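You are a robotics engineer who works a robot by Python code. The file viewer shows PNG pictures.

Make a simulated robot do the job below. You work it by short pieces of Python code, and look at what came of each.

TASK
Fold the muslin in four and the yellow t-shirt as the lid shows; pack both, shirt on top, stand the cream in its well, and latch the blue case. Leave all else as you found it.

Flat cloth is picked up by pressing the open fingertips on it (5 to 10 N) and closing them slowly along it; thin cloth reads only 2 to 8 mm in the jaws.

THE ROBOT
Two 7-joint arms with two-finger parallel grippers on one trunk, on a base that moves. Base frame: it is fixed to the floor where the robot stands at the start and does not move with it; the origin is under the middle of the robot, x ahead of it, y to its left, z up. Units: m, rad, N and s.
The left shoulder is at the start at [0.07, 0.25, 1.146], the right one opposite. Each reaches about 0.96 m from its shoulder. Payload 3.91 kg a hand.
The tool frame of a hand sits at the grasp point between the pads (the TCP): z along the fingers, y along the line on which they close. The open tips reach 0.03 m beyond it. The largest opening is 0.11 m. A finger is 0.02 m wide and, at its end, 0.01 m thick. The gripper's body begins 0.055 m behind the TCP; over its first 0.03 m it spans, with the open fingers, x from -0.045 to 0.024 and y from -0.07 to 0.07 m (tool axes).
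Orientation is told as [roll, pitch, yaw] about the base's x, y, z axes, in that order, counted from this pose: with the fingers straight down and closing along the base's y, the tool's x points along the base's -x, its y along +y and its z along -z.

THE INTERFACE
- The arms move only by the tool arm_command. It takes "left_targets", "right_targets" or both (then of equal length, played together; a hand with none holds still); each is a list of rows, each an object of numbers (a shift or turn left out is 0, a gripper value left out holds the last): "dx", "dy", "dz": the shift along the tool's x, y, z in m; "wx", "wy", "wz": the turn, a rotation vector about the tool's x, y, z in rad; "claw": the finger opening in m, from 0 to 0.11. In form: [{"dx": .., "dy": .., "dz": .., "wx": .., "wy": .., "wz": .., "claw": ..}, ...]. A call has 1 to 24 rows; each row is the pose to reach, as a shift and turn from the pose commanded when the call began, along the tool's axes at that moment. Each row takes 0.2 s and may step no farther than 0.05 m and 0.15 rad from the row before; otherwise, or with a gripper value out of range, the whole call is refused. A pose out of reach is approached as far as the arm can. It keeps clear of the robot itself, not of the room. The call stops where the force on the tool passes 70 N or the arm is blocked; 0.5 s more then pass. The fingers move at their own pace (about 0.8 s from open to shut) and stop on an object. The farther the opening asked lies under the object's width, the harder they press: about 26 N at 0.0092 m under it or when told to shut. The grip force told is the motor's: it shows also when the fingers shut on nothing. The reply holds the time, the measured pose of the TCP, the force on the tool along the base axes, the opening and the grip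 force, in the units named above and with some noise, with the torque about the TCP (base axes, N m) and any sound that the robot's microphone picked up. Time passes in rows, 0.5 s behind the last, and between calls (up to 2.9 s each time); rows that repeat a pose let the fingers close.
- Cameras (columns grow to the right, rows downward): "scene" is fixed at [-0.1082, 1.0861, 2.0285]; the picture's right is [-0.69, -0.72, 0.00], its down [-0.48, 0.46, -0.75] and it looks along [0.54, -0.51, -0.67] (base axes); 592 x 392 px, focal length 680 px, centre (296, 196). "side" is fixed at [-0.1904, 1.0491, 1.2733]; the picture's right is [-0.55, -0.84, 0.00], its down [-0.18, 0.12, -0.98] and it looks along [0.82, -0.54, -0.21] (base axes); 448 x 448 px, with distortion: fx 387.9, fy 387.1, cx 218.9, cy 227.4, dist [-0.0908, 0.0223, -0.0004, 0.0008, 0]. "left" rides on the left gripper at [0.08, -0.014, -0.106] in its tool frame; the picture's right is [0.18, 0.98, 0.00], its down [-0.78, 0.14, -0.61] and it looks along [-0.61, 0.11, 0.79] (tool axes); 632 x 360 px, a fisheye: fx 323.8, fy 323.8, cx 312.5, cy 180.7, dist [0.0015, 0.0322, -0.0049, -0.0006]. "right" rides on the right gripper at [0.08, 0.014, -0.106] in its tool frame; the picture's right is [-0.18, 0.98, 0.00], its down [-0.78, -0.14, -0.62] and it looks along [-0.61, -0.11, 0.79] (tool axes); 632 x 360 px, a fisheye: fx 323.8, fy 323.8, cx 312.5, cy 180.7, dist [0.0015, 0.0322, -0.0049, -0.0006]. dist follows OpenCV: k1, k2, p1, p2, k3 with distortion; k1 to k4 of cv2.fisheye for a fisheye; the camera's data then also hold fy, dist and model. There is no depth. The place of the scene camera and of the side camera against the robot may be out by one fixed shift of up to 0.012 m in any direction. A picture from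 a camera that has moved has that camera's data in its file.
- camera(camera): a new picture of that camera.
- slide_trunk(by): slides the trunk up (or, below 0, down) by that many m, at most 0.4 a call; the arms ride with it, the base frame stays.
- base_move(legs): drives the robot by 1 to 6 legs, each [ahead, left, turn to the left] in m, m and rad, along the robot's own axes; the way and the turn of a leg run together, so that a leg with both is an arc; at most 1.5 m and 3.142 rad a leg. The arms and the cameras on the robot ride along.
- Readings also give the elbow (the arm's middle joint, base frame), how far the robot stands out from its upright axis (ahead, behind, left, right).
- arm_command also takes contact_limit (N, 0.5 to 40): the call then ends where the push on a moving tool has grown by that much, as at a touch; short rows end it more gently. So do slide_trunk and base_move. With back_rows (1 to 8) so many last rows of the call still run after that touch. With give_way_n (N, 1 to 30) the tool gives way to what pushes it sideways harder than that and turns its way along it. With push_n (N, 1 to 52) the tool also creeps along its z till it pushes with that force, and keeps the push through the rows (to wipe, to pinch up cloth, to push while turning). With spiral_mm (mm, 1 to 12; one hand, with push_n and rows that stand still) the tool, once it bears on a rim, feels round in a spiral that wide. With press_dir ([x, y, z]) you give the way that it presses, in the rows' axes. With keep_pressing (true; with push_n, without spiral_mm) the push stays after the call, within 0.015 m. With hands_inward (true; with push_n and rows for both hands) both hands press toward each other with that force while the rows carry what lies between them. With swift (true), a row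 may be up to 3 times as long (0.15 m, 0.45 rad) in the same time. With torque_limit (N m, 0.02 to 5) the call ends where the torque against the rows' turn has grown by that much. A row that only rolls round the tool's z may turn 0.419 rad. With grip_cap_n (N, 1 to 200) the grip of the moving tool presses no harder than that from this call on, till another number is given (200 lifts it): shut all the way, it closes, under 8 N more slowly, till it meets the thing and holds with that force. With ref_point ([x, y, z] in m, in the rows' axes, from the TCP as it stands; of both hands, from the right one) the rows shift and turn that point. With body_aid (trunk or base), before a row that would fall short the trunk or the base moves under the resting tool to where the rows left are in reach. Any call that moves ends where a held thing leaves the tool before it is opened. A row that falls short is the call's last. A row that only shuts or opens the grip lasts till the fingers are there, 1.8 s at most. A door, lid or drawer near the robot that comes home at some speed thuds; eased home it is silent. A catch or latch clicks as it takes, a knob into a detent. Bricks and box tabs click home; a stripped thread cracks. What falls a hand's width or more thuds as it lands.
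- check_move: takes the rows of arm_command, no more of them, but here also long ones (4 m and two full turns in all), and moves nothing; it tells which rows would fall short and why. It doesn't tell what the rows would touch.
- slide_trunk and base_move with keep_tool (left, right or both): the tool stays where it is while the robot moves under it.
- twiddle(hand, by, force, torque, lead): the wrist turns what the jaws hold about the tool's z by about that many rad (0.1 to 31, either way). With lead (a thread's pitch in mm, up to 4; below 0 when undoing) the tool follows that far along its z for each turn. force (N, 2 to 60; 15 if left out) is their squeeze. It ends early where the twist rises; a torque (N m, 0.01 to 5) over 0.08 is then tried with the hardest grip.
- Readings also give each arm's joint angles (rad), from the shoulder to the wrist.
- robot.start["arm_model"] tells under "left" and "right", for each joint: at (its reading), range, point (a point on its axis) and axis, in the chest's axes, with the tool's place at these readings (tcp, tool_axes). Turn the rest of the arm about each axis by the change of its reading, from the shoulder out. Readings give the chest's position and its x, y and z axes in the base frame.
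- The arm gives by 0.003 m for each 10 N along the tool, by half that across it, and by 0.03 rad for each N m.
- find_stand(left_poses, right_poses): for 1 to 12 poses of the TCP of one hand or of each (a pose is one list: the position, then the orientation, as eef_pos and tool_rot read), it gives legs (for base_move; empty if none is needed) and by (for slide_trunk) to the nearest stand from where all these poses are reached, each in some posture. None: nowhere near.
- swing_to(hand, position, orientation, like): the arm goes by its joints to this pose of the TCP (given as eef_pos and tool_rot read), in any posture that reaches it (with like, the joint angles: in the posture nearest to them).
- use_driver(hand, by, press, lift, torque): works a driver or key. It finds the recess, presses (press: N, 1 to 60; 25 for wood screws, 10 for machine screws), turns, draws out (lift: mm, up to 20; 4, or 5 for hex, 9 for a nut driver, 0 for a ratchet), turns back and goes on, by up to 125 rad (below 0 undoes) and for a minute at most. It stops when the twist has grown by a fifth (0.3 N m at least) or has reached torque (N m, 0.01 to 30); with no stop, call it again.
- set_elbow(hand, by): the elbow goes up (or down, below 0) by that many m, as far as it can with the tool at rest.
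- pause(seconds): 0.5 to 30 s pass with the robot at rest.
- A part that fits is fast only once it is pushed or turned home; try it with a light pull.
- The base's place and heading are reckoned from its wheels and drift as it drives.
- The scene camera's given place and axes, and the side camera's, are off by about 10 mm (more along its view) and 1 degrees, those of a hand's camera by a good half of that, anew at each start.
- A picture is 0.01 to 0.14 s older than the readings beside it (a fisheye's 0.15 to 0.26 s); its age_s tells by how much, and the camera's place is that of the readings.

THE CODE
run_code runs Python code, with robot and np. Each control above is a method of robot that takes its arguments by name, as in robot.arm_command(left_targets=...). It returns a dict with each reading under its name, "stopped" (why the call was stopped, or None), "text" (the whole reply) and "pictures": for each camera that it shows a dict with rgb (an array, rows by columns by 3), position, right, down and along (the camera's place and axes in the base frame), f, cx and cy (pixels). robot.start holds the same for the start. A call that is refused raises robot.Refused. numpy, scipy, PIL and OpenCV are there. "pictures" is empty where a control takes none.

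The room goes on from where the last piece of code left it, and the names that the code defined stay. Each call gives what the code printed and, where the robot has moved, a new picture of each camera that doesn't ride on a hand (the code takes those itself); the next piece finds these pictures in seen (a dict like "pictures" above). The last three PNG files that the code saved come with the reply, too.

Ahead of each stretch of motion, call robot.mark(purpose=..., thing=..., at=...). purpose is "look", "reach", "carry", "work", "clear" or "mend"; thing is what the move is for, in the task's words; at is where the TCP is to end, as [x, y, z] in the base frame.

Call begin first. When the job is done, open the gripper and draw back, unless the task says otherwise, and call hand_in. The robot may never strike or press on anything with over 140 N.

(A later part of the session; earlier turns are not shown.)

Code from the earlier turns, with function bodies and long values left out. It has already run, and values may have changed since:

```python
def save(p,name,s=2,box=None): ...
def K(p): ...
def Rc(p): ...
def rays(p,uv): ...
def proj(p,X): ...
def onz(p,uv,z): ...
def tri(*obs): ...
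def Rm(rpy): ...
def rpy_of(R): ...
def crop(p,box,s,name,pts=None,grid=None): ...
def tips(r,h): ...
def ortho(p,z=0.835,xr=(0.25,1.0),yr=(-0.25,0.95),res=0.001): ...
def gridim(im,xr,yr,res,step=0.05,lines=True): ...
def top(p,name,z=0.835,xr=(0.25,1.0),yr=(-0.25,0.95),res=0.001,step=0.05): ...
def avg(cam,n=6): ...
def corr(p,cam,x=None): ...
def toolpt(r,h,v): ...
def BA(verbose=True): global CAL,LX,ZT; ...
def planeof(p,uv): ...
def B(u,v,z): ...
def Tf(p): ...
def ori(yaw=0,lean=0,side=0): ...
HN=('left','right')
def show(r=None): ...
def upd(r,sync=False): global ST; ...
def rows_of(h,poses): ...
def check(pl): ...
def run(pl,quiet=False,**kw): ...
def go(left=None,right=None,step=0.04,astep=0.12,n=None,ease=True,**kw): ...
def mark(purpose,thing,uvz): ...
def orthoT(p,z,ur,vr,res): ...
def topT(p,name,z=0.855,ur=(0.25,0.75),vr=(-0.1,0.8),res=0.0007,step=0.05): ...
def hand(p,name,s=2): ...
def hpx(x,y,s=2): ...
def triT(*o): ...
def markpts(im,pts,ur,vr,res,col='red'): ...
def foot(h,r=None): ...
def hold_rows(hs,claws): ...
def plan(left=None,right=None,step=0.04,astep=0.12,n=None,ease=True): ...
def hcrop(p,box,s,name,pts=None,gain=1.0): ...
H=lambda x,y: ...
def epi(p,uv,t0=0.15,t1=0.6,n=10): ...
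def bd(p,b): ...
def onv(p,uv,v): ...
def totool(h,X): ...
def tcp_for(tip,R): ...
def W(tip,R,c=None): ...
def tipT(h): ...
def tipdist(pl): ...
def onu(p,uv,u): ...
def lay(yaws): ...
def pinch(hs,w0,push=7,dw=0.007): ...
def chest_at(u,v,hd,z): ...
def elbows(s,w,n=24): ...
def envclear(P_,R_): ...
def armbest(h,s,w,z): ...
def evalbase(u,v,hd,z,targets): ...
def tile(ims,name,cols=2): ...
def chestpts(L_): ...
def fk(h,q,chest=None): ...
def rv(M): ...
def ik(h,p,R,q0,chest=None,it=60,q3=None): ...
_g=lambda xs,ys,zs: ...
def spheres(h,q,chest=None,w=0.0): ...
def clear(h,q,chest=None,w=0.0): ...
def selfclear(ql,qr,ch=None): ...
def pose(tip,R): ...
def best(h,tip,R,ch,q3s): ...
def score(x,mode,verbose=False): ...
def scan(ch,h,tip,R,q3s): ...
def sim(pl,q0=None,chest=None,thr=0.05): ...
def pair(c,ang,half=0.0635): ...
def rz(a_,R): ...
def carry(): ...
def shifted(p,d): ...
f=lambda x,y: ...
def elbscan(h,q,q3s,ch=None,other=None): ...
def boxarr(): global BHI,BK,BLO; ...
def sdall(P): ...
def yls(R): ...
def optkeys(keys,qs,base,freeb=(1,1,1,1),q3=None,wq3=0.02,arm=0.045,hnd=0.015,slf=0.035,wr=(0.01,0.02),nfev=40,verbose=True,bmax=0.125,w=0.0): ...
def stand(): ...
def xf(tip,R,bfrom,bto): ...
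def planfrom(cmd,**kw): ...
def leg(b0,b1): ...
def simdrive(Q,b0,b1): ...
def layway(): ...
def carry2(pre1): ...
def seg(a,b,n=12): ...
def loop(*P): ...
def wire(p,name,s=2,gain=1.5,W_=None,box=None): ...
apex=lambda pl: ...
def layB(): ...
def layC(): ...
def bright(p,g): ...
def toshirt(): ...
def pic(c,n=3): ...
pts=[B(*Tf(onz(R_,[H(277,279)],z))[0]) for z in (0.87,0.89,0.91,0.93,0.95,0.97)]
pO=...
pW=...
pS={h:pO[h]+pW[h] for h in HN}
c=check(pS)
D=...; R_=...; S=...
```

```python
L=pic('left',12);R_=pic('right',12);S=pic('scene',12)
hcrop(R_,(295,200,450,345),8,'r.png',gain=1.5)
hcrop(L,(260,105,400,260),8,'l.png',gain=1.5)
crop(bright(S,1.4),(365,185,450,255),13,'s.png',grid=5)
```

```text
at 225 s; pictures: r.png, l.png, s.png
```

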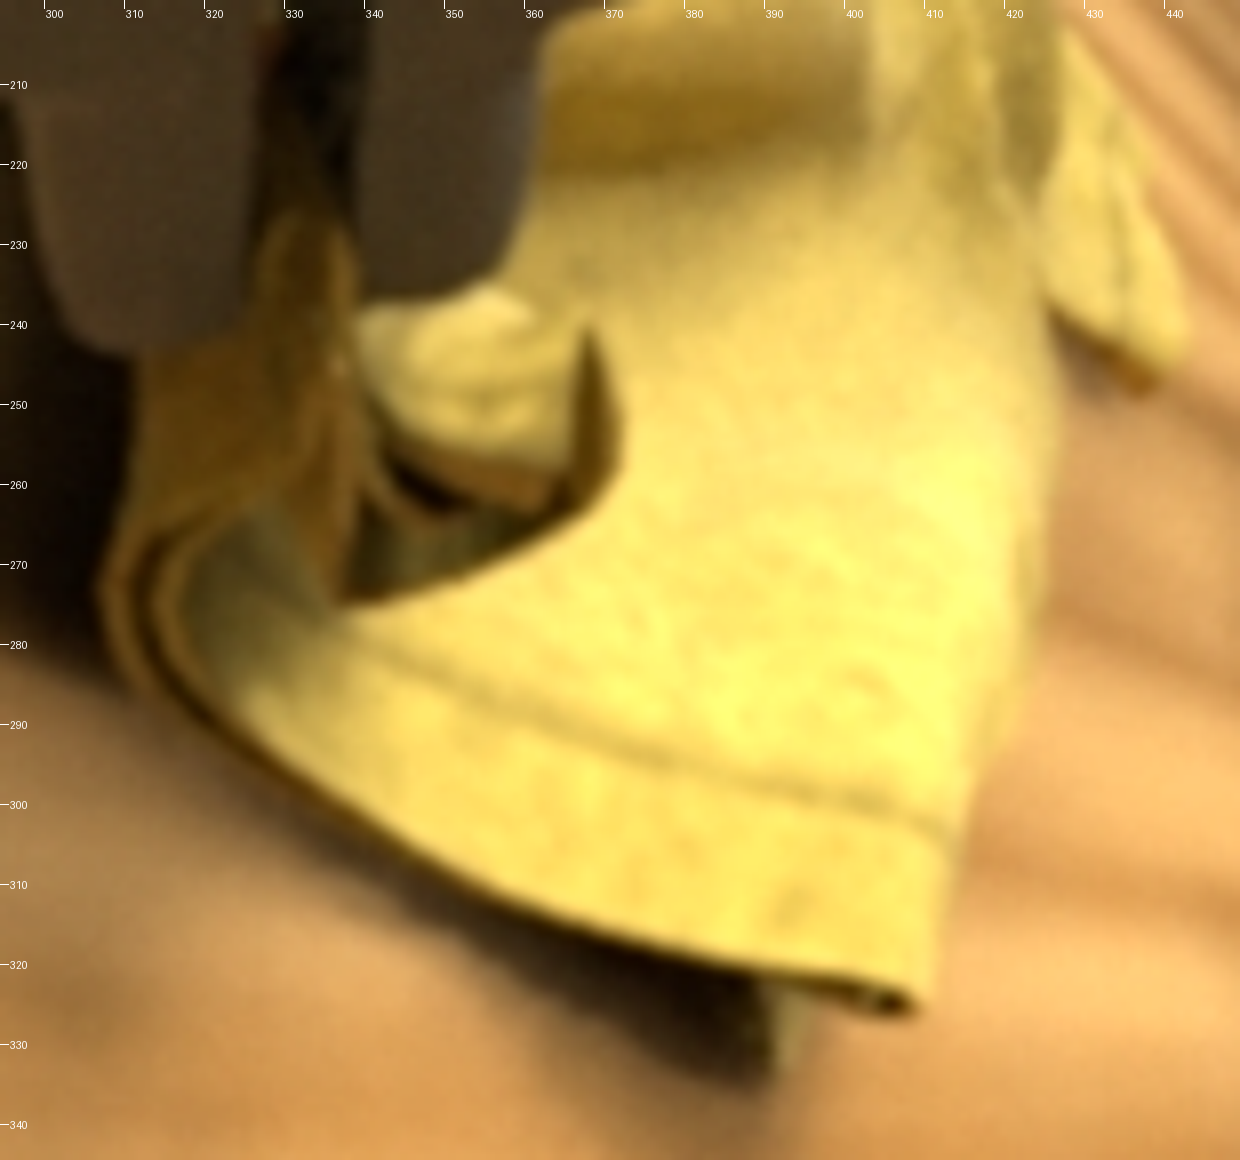

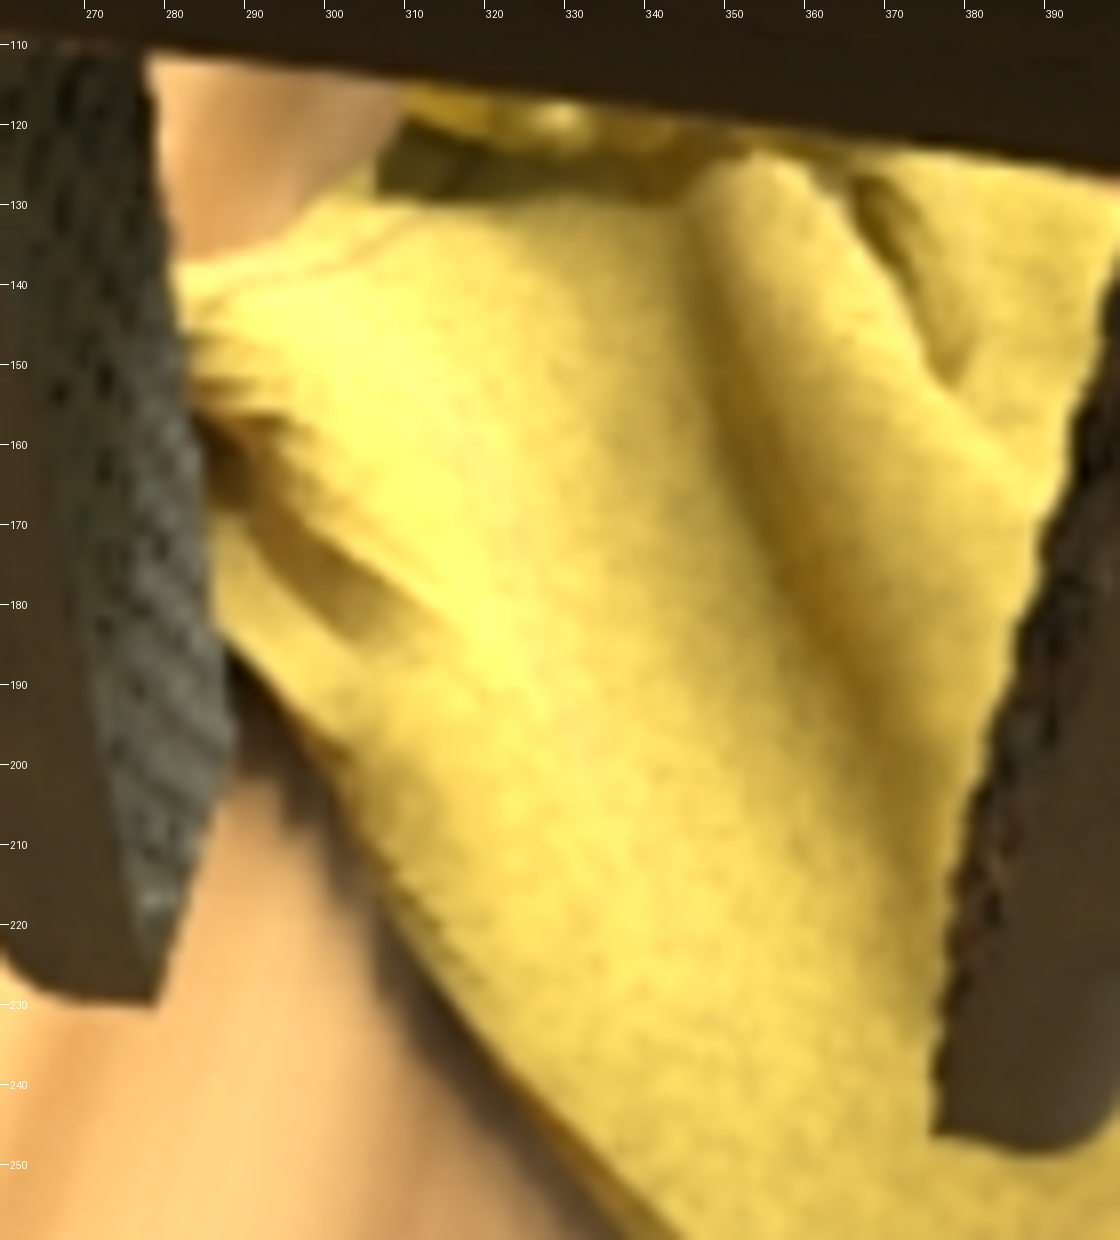

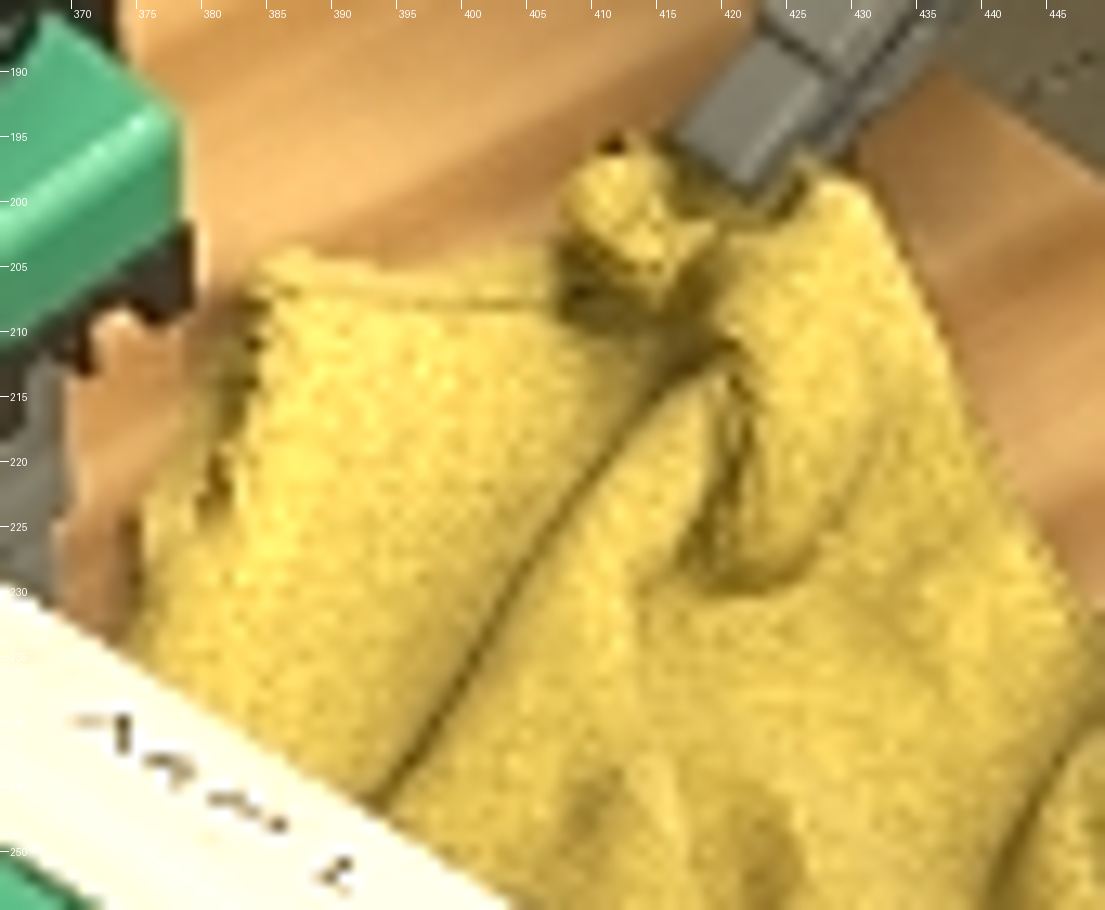

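```python
print('lower',triT((R_,H(392,335)),(S,(381.5,209))),Tf(onz(R_,[H(392,335)],0.856)))
print('upper',triT((R_,H(410,325)),(S,(384,206))))
print('seam',Tf(onz(L,[H(286,183),H(300,200),H(340,256)],0.862)))
pS=plan(left=[W((0.59,0.20,0.935),ori(-120,0,-4),0.044),W((0.612,0.148,0.90),ori(-140,0,0),0.044)],step=0.03)
print(len(pS['left']));Q2=sim(pS);c=check(pS)
if 'every row' in c['text']:
    mark('reach','yellow t-shirt',(0.612,0.145,0.885))
    r=run(pS)
    L=pic('left',8);R_=pic('right',8)
    hand(bright(L,1.4),'l.png')
    ur=(0.54,0.68);vr=(0.04,0.22);res=0.0002
    markpts(topT(bright(L,1.5),None,0.86,ur,vr,res,0.02),foot('left'),ur,vr,res).save('top.png')
```

```text
lower (array([0.631 , 0.1084, 0.8541]), [0.0009, 0.0009]) [[0.6309 0.1037 0.856 ]]
upper (array([0.6274, 0.1069, 0.8679]), [0.0009, 0.0009])
seam [[0.6037 0.1552 0.862 ]
 [0.5851 0.1746 0.862 ]
 [0.5394 0.2291 0.862 ]]
9
left elbow [0.36 0.4  1.23] q [ 1.45 -0.26 -1.97  0.59  1.82 -1.27 -1.62] err 0.0 lim {} {}
  self (0.084, 'body', 'body')
check: every row is in reach
  | left joints allow a turn about the tool's z of: [1.396, -4.712]
t 227.0 stopped None
  left uvz [0.6124 0.1473 0.9284] rpyT [  -0.1   -0.2 -140.1] w 0.0442 g 0.0 F [-0.1, 0.3, 0.5] elb [0.357 0.401 1.228] q [1.46, -0.25, -1.97, 0.61, 1.82, -1.26, -1.61]
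  right uvz [0.5842 0.0014 0.8977] rpyT [-49.8   0.  179.9] w 0.004 g 26.1 F [-0.7, 0.3, 0.4] elb [ 0.246 -0.252  1.145] q [1.09, 0.79, -1.42, 1.14, -0.87, 1.08, -0.02]
at 227 s; pictures: scene, side, l.png, top.png
```

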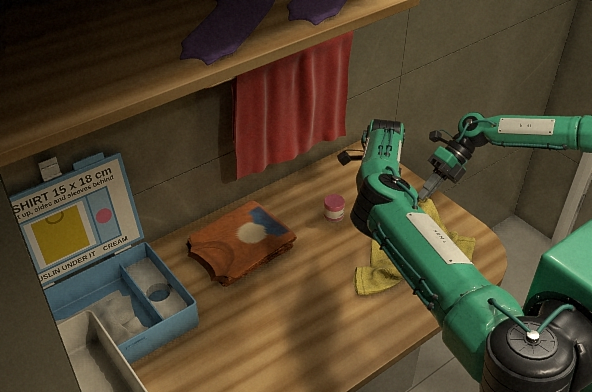

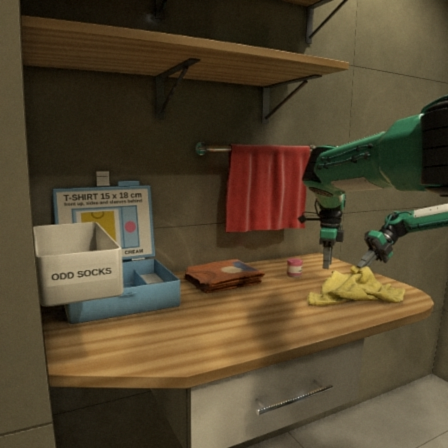

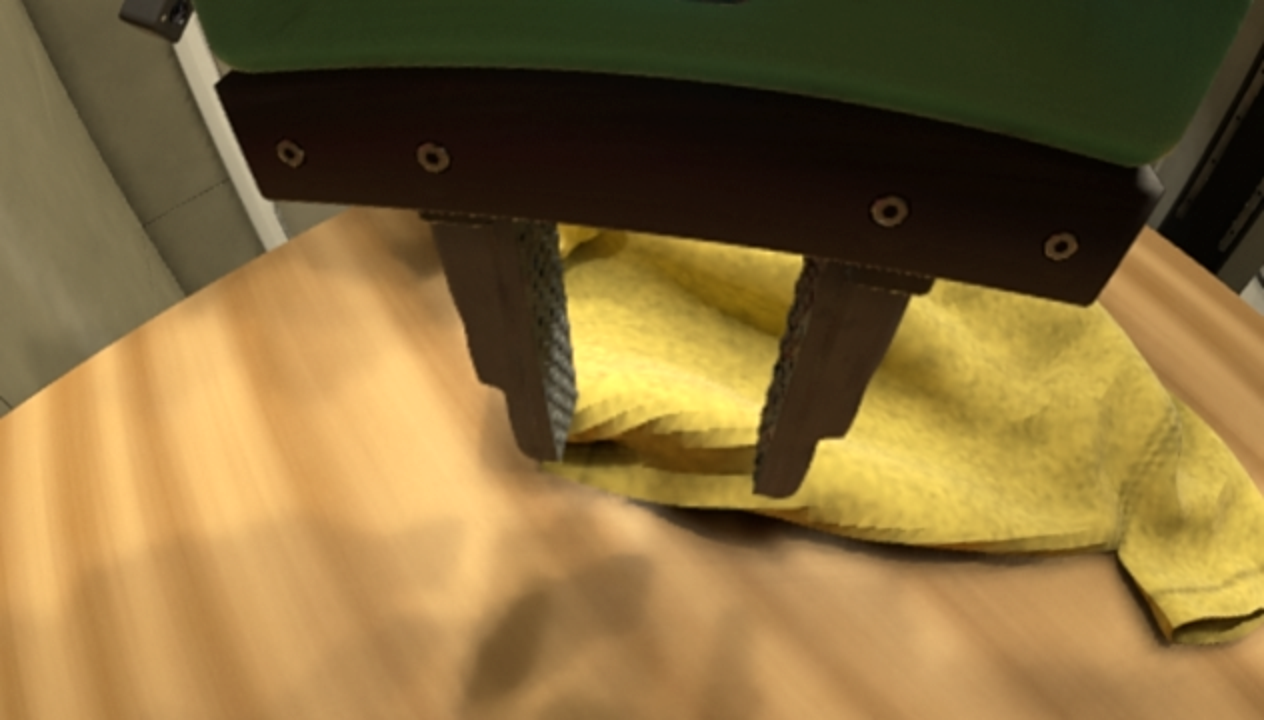

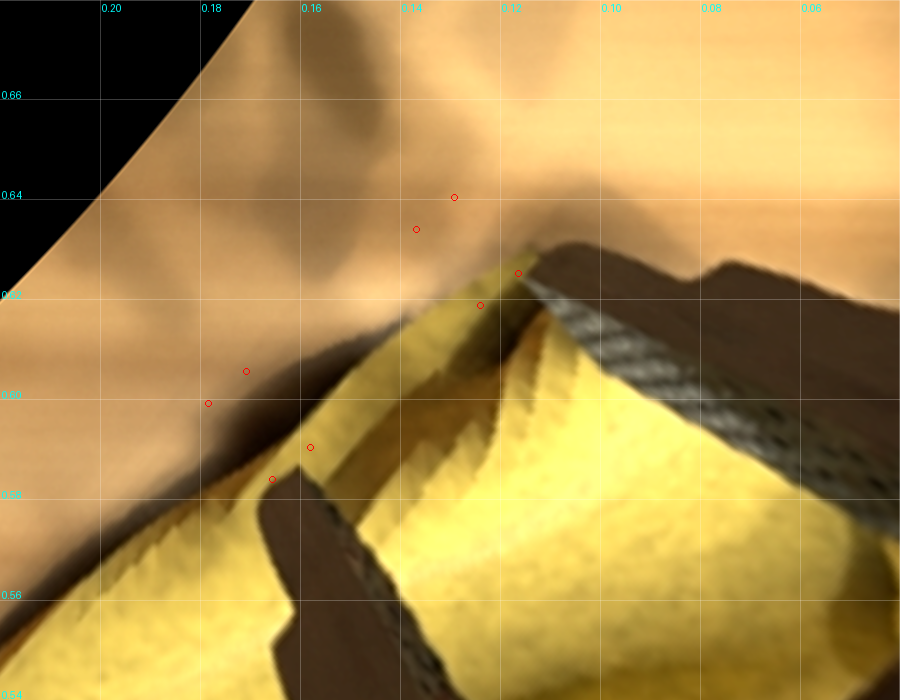

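```python
r=go(left=[W((0.608,0.147,0.878),ori(-140,0,0),0.042),W((0.6045,0.1445,0.864),ori(-140,0,0),0.042)],step=0.012,quiet=True)
r=pinch(['left'],0.042)
print(tipT('left'))
L=pic('left',8);R_=pic('right',8)
hcrop(L,(220,150,450,290),6,'l.png',gain=1.6)
hcrop(R_,(295,200,470,355),6,'r.png',gain=1.5)
```

```text
| left joints allow a turn about the tool's z of: [1.396, -4.712]
  | left joints allow a turn about the tool's z of: [1.222, -4.712]
t 241.2 stopped None
  left uvz [0.6047 0.1449 0.8858] rpyT [  -0.1   -0.2 -140. ] w 0.0054 g 2.5 F [1.0, 0.5, 7.7] elb [0.348 0.391 1.197] q [1.37, -0.28, -1.96, 0.55, 1.76, -1.23, -1.62]
  right uvz [0.5839 0.0011 0.8979] rpyT [-49.8   0.  179.9] w 0.004 g 25.5 F [-0.9, 0.0, 0.4] elb [ 0.247 -0.252  1.145] q [1.09, 0.79, -1.42, 1.14, -0.87, 1.08, -0.02]
[0.6045 0.1448 0.8558]
at 241 s; pictures: scene, side, l.png, r.png
```

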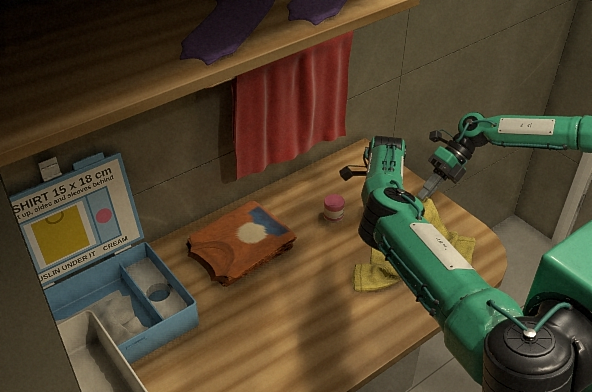

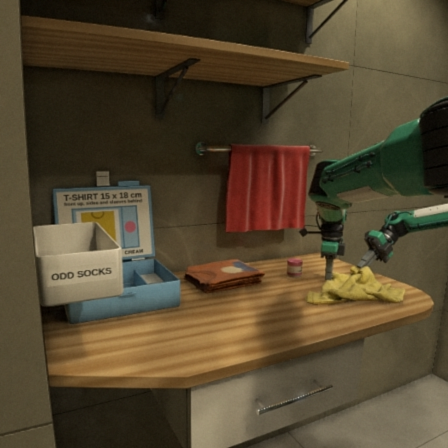

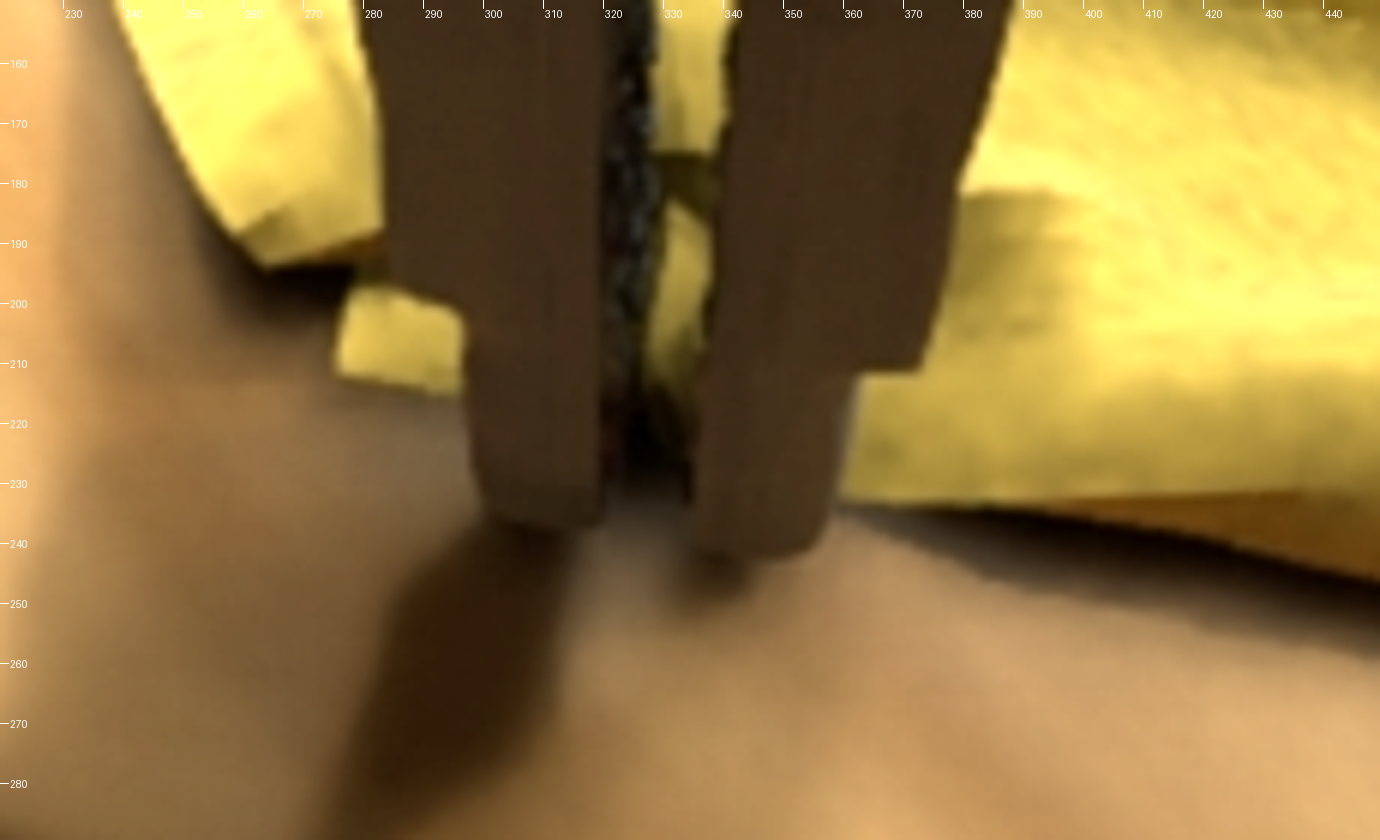

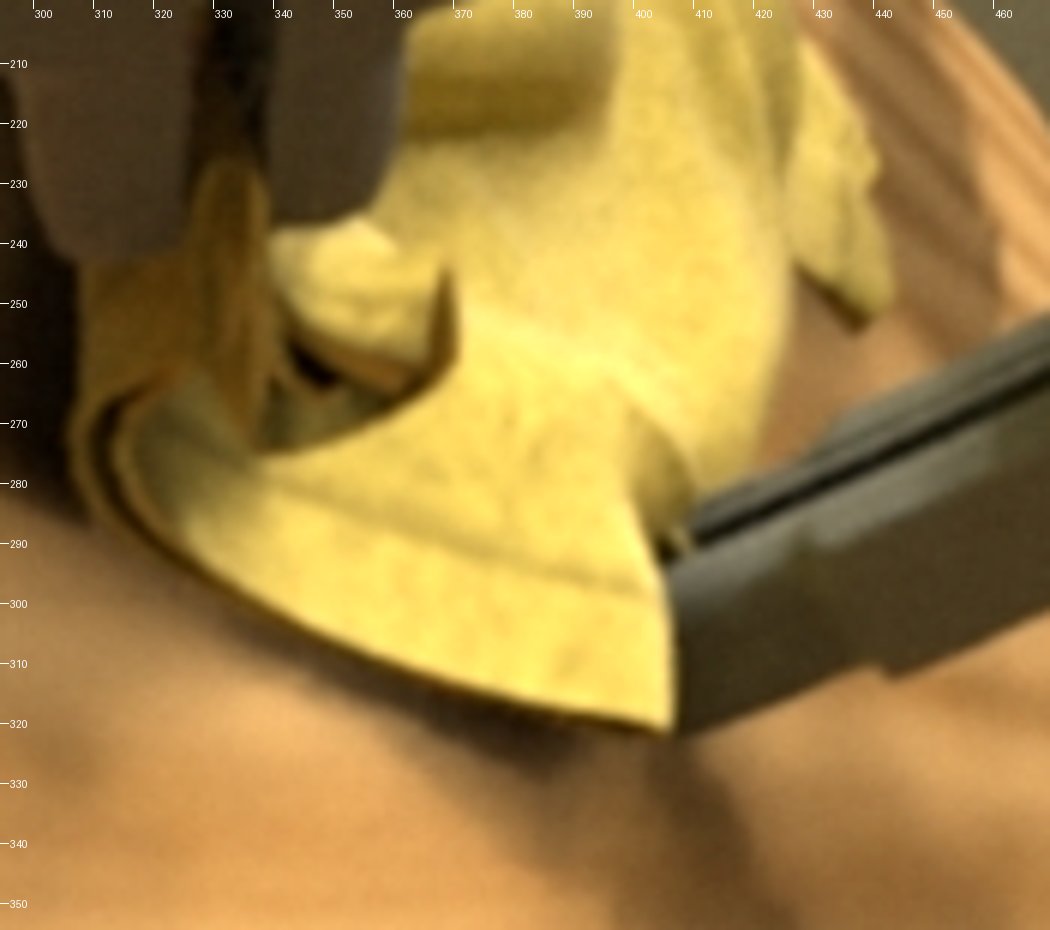

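```python
pS=plan(left=[W((0.6045,0.1445,0.864),ori(-140,0,0),0),W((0.604,0.147,0.872),ori(-138,0,0),0),W((0.598,0.19,0.895),ori(-118,0,-8),0)],step=0.012)
pS['left']=[pS['left'][0]]+pS['left']
print(len(pS['left']));Q2=sim(pS)
mark('work','yellow t-shirt',(0.598,0.19,0.925))
r=run(pS)
L=pic('left',8);R_=pic('right',8);S=pic('scene',8)
hcrop(L,(200,110,470,310),5,'l.png',gain=1.6)
hcrop(R_,(280,180,520,355),5,'r.png',gain=1.5)
```

```text
8
left elbow [0.37 0.49 1.23] q [ 1.47 -0.02 -1.92  0.93  1.8  -1.12 -1.16] err 0.0002 lim {2: 0.12} {}
  self (0.079, 'body', 'body')
  | left joints allow a turn about the tool's z of: [1.745, -4.363]
t 243.5 stopped None
  left uvz [0.5963 0.1932 0.9214] rpyT [   3.9   -7.2 -118.4] w 0.0032 g 25.7 F [-0.7, -2.6, -0.2] elb [0.374 0.497 1.235] q [1.48, -0.01, -1.92, 0.96, 1.78, -1.11, -1.14]
  right uvz [0.585  0.0019 0.8978] rpyT [-49.9  -0.2 179.9] w 0.0042 g 25.8 F [-0.1, 3.0, 0.8] elb [ 0.247 -0.252  1.145] q [1.09, 0.78, -1.42, 1.14, -0.87, 1.08, -0.02]
at 244 s; pictures: scene, side, l.png, r.png
```

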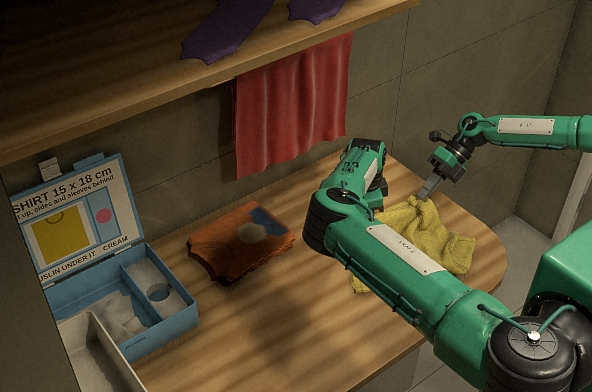

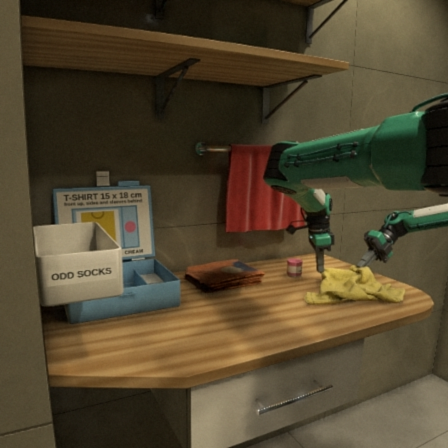

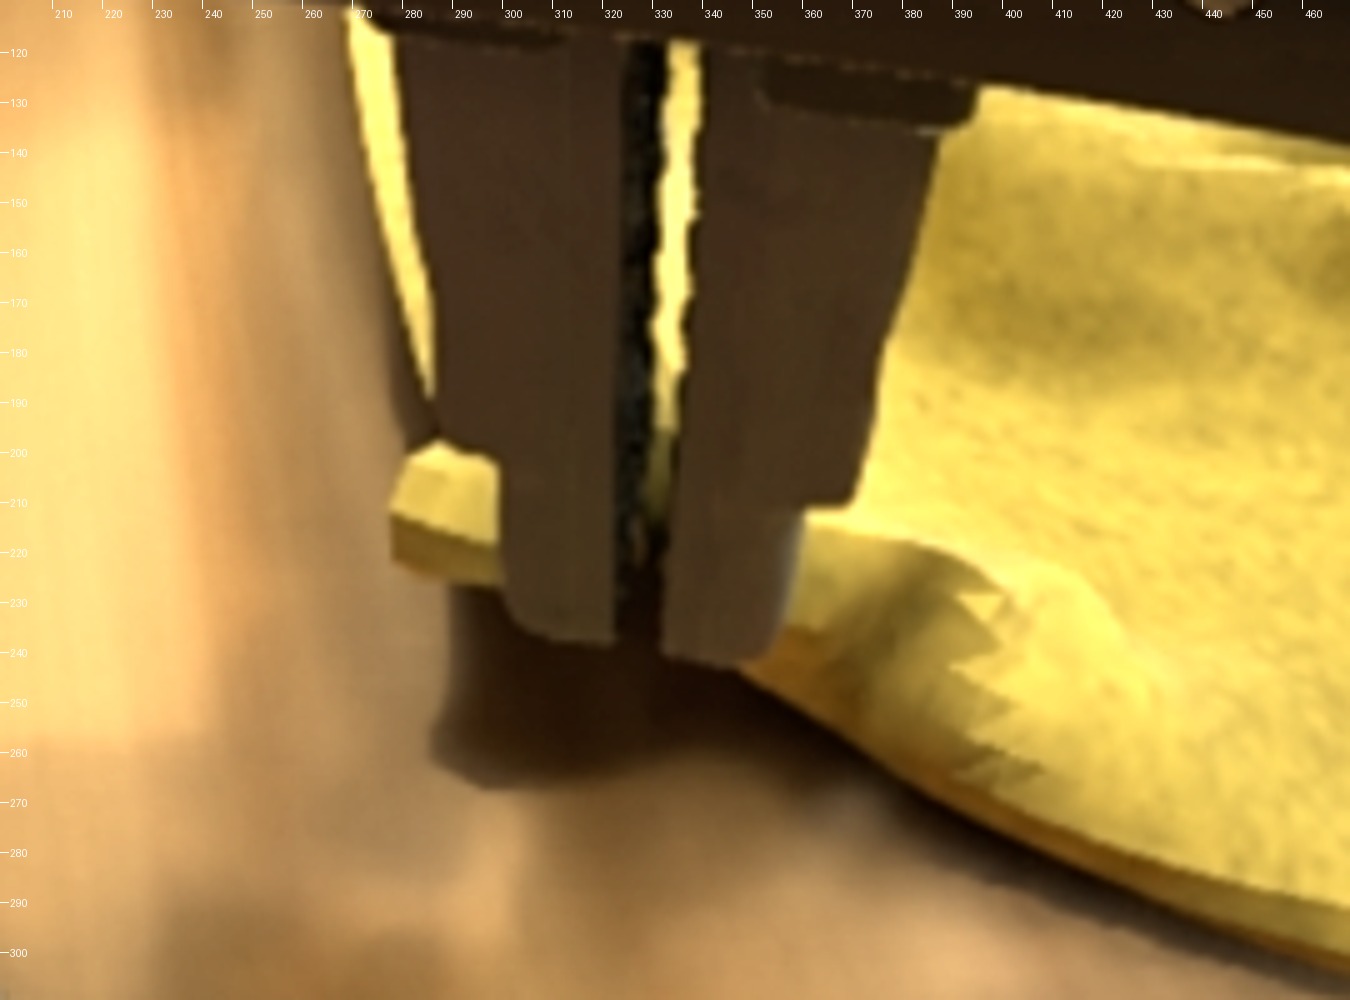

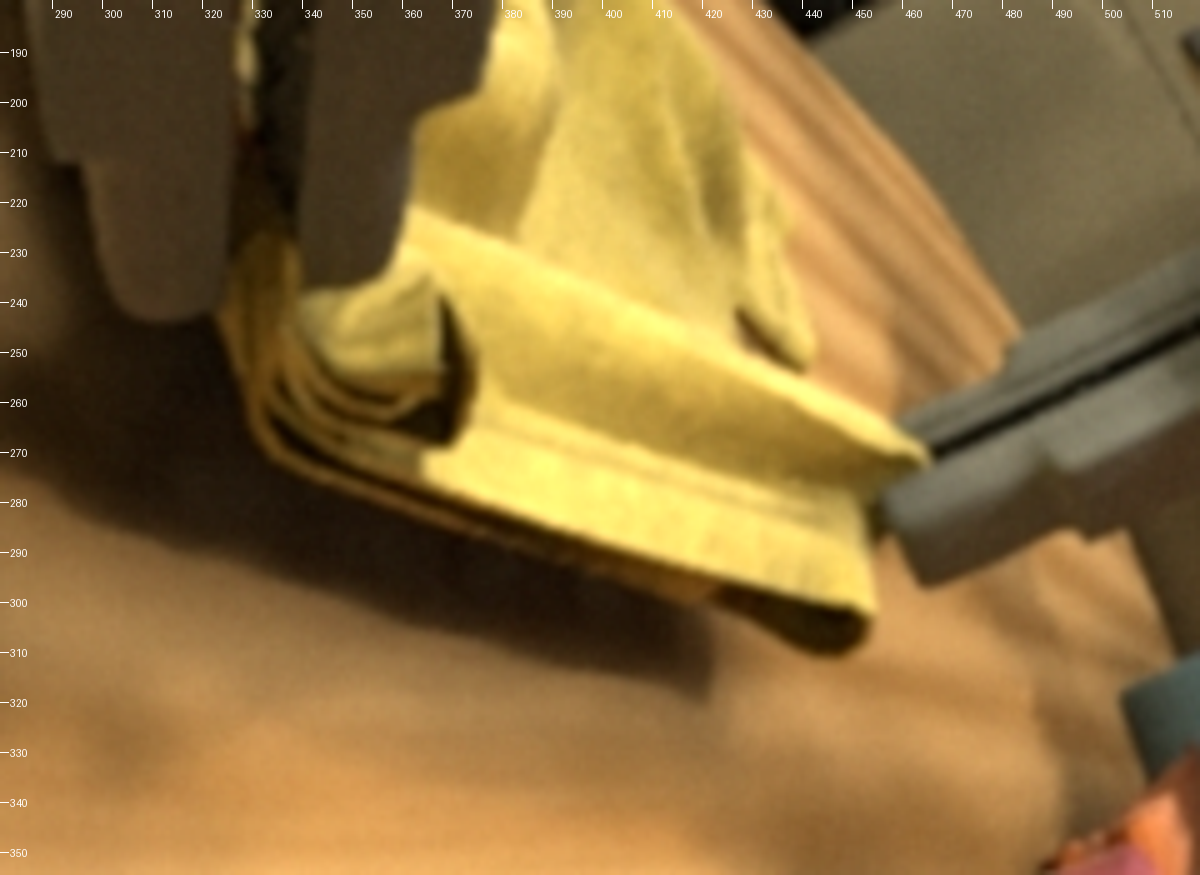

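```python
dd=0.161
def hemway(pts):
    L_=[];R_=[]
    for (u,v,z),ol,orr in pts:
        L_.append(W((u+0.006,v+dd/2,z+0.006),ori(*ol),0));R_.append(W((u-0.006,v-dd/2,z-0.006),ori(*orr),0))
    return dict(left=L_,right=R_)
pS=plan(**hemway([((0.565,0.13,0.96),(-105,5,-12),(-155,0,50)),((0.50,0.19,1.08),(-95,12,-15),(-120,5,50)),((0.43,0.24,1.19),(-90,15,-18),(-92,10,50))]),step=0.035)
print(len(pS['left']),tipdist(pS));Q2=sim(pS);c=check(pS)
if 'every row' in c['text']:
    mark('work','yellow t-shirt',(0.43,0.24,1.21))
    r=run(pS)
    L=pic('left',6);R_=pic('right',6);S=pic('scene',8);D=pic('side',8)
    tile([hand(bright(L,1.4),None,1.6),hand(bright(R_,1.4),None,1.6)],'h.png',1)
    tile([crop(bright(S,1.4),(320,110,520,320),4.5,None,grid=10),crop(bright(D,1.4),(280,140,448,330),5,None,grid=10)],'s.png',2)
```

```text
15 [0.166 0.165 0.164 0.163 0.162 0.161 0.161 0.162 0.162 0.162 0.162 0.162
 0.162 0.162 0.162]
left elbow [0.27 0.74 1.44] q [ 2.07  0.65 -1.82  2.04  1.76 -1.08 -0.2 ] err 0.0 lim {} {}
right elbow [ 0.2  -0.32  1.24] q [ 1.38  1.03 -1.22  2.12 -1.28  0.93 -0.51] err 0.0001 lim {} {'table': (0.043, 'body')}
  self (0.146, 'body', 'body')
check: every row is in reach
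  | left joints allow a turn about the tool's z of: [2.793, -3.665] / right joints allow a turn about the tool's z of: [3.665, -2.443]
t 247.0 stopped None
  left uvz [0.4258 0.3323 1.22  ] rpyT [ 15.6 -18.2 -92.6] w 0.0032 g 25.9 F [-0.8, -1.4, -0.3] elb [0.265 0.744 1.437] q [2.08, 0.65, -1.83, 2.06, 1.75, -1.07, -0.18]
  right uvz [0.4206 0.1383 1.204 ] rpyT [ 11.1  50.  -87.1] w 0.004 g 26.3 F [-1.1, 1.7, 0.7] elb [ 0.202 -0.317  1.247] q [1.39, 1.03, -1.22, 2.13, -1.28, 0.93, -0.51]
at 249 s; pictures: scene, side, h.png, s.png
```

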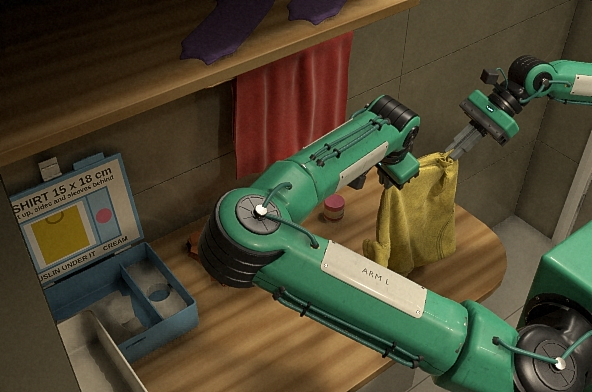

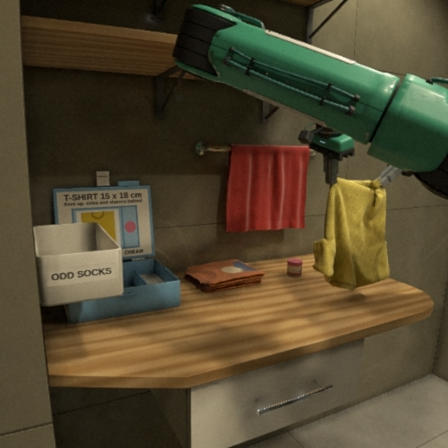

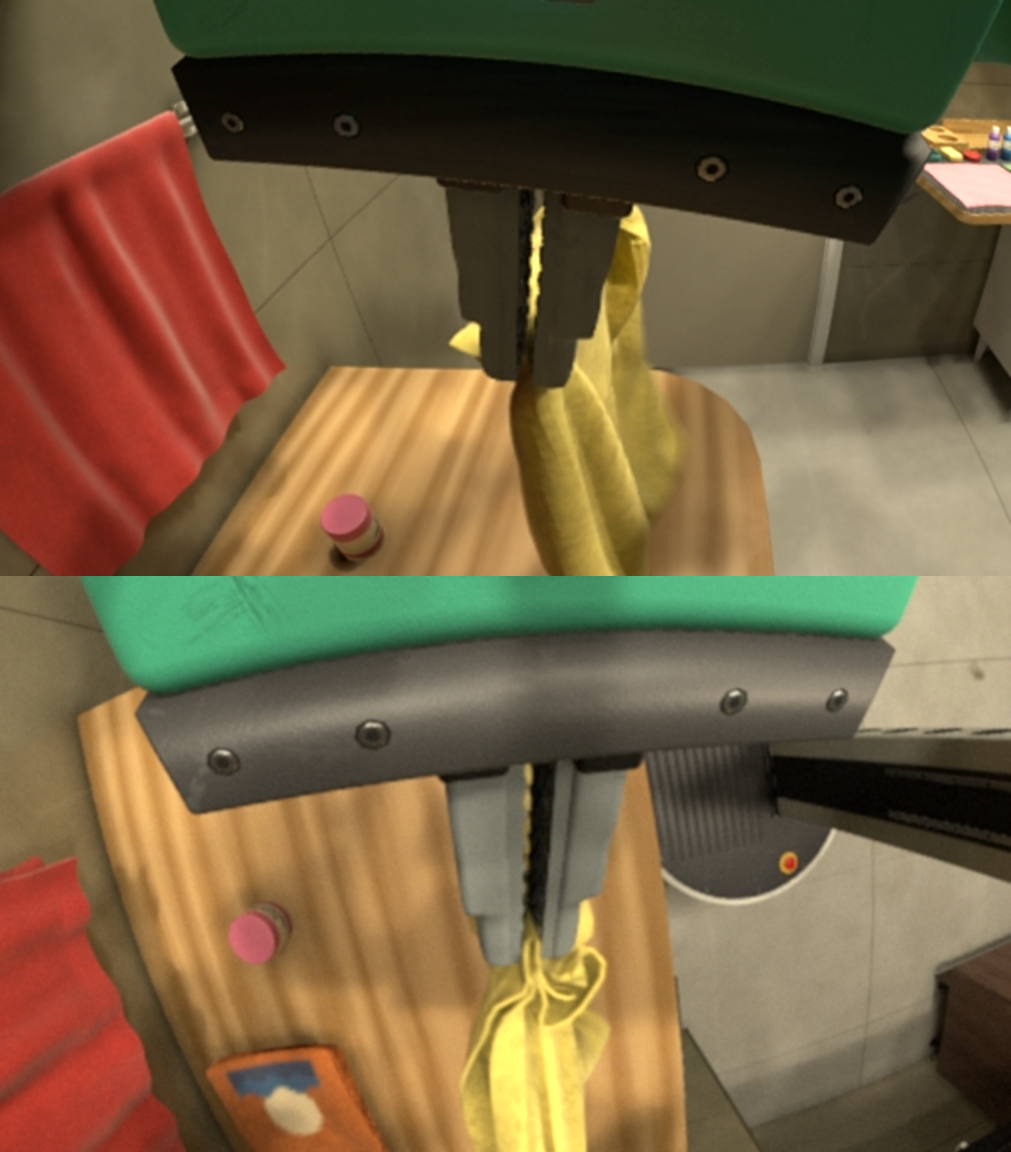

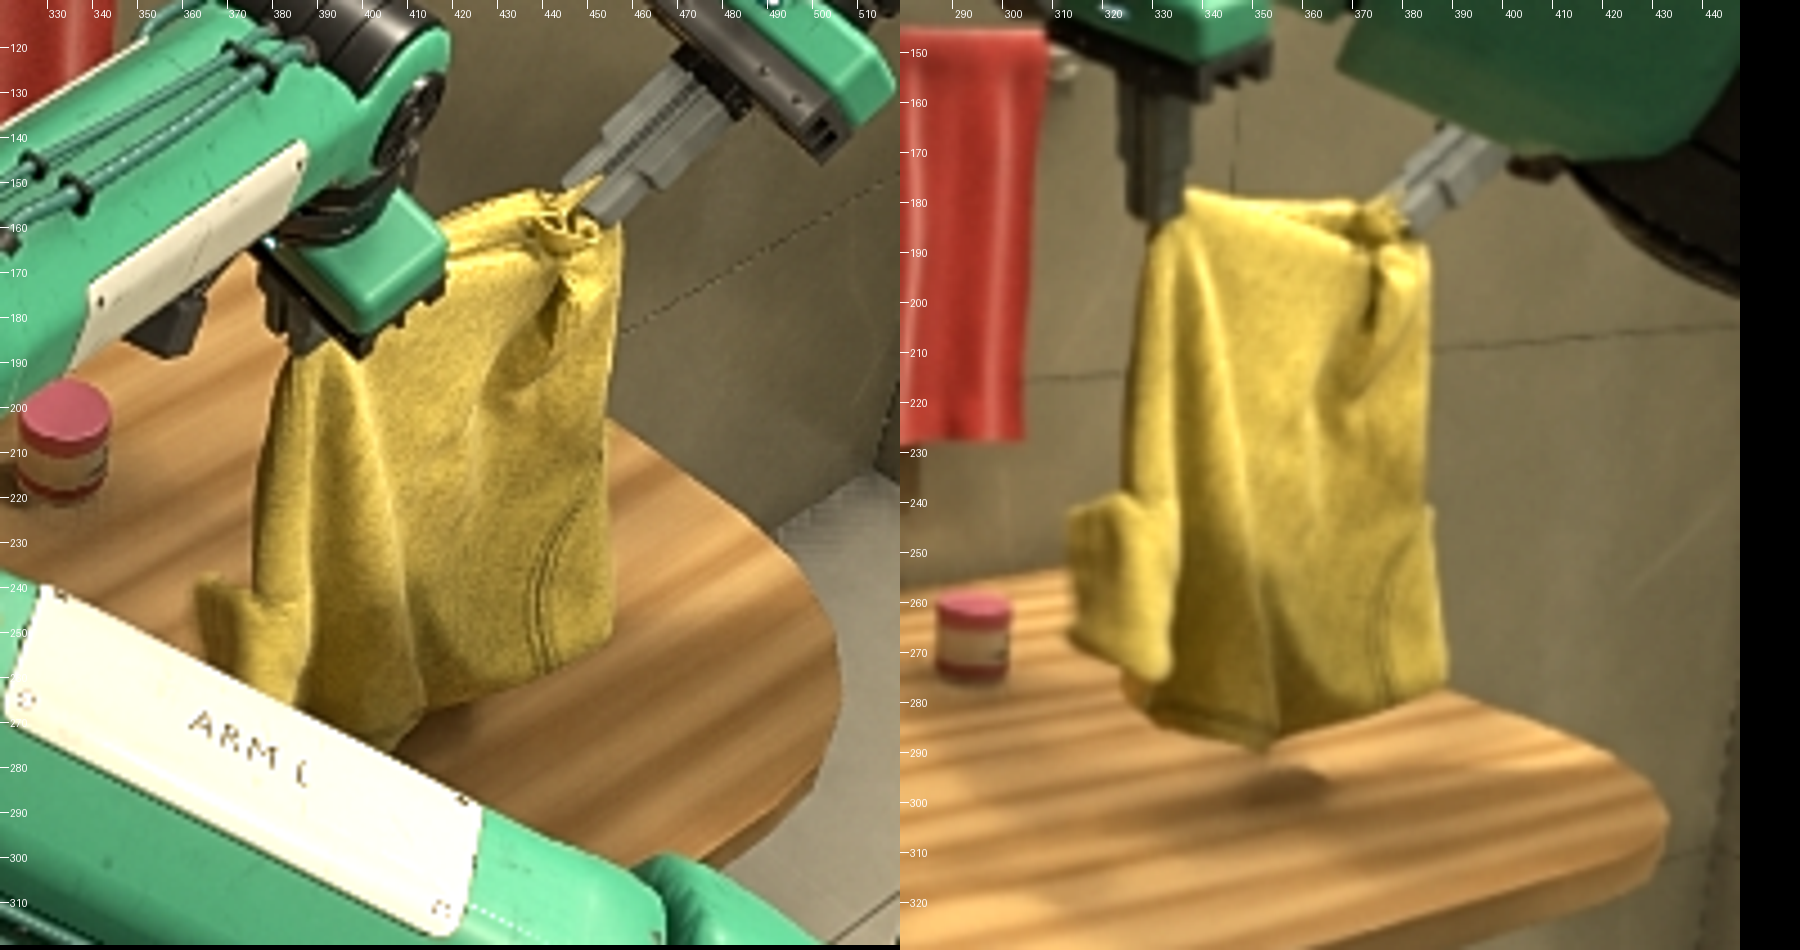

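```python
R_=pic('right',12);S=pic('scene',12);D=pic('side',16)
hcrop(R_,(275,180,395,360),7,'r.png',gain=1.2)
crop(bright(S,1.4),(410,140,470,225),14,'s.png',grid=5)
crop(bright(D,1.6),(305,170,400,298),9,'d.png',grid=10)
print('neck low',Tf(onu(D,[(350,289.5)],0.40)) if True else '')
print('shoulderR',triT((S,(439,259.5)),(D,(375.5,281))),'armpitR',triT((S,(449,221)),(D,(381,246))))
```

```text
neck low [[0.3692 0.3008 0.9046]]
shoulderR (array([0.3874, 0.1749, 0.9199]), [0.0002, 0.0002]) armpitR (array([0.4004, 0.1512, 1.0146]), [0.001, 0.001])
at 249 s; pictures: r.png, s.png, d.png
```

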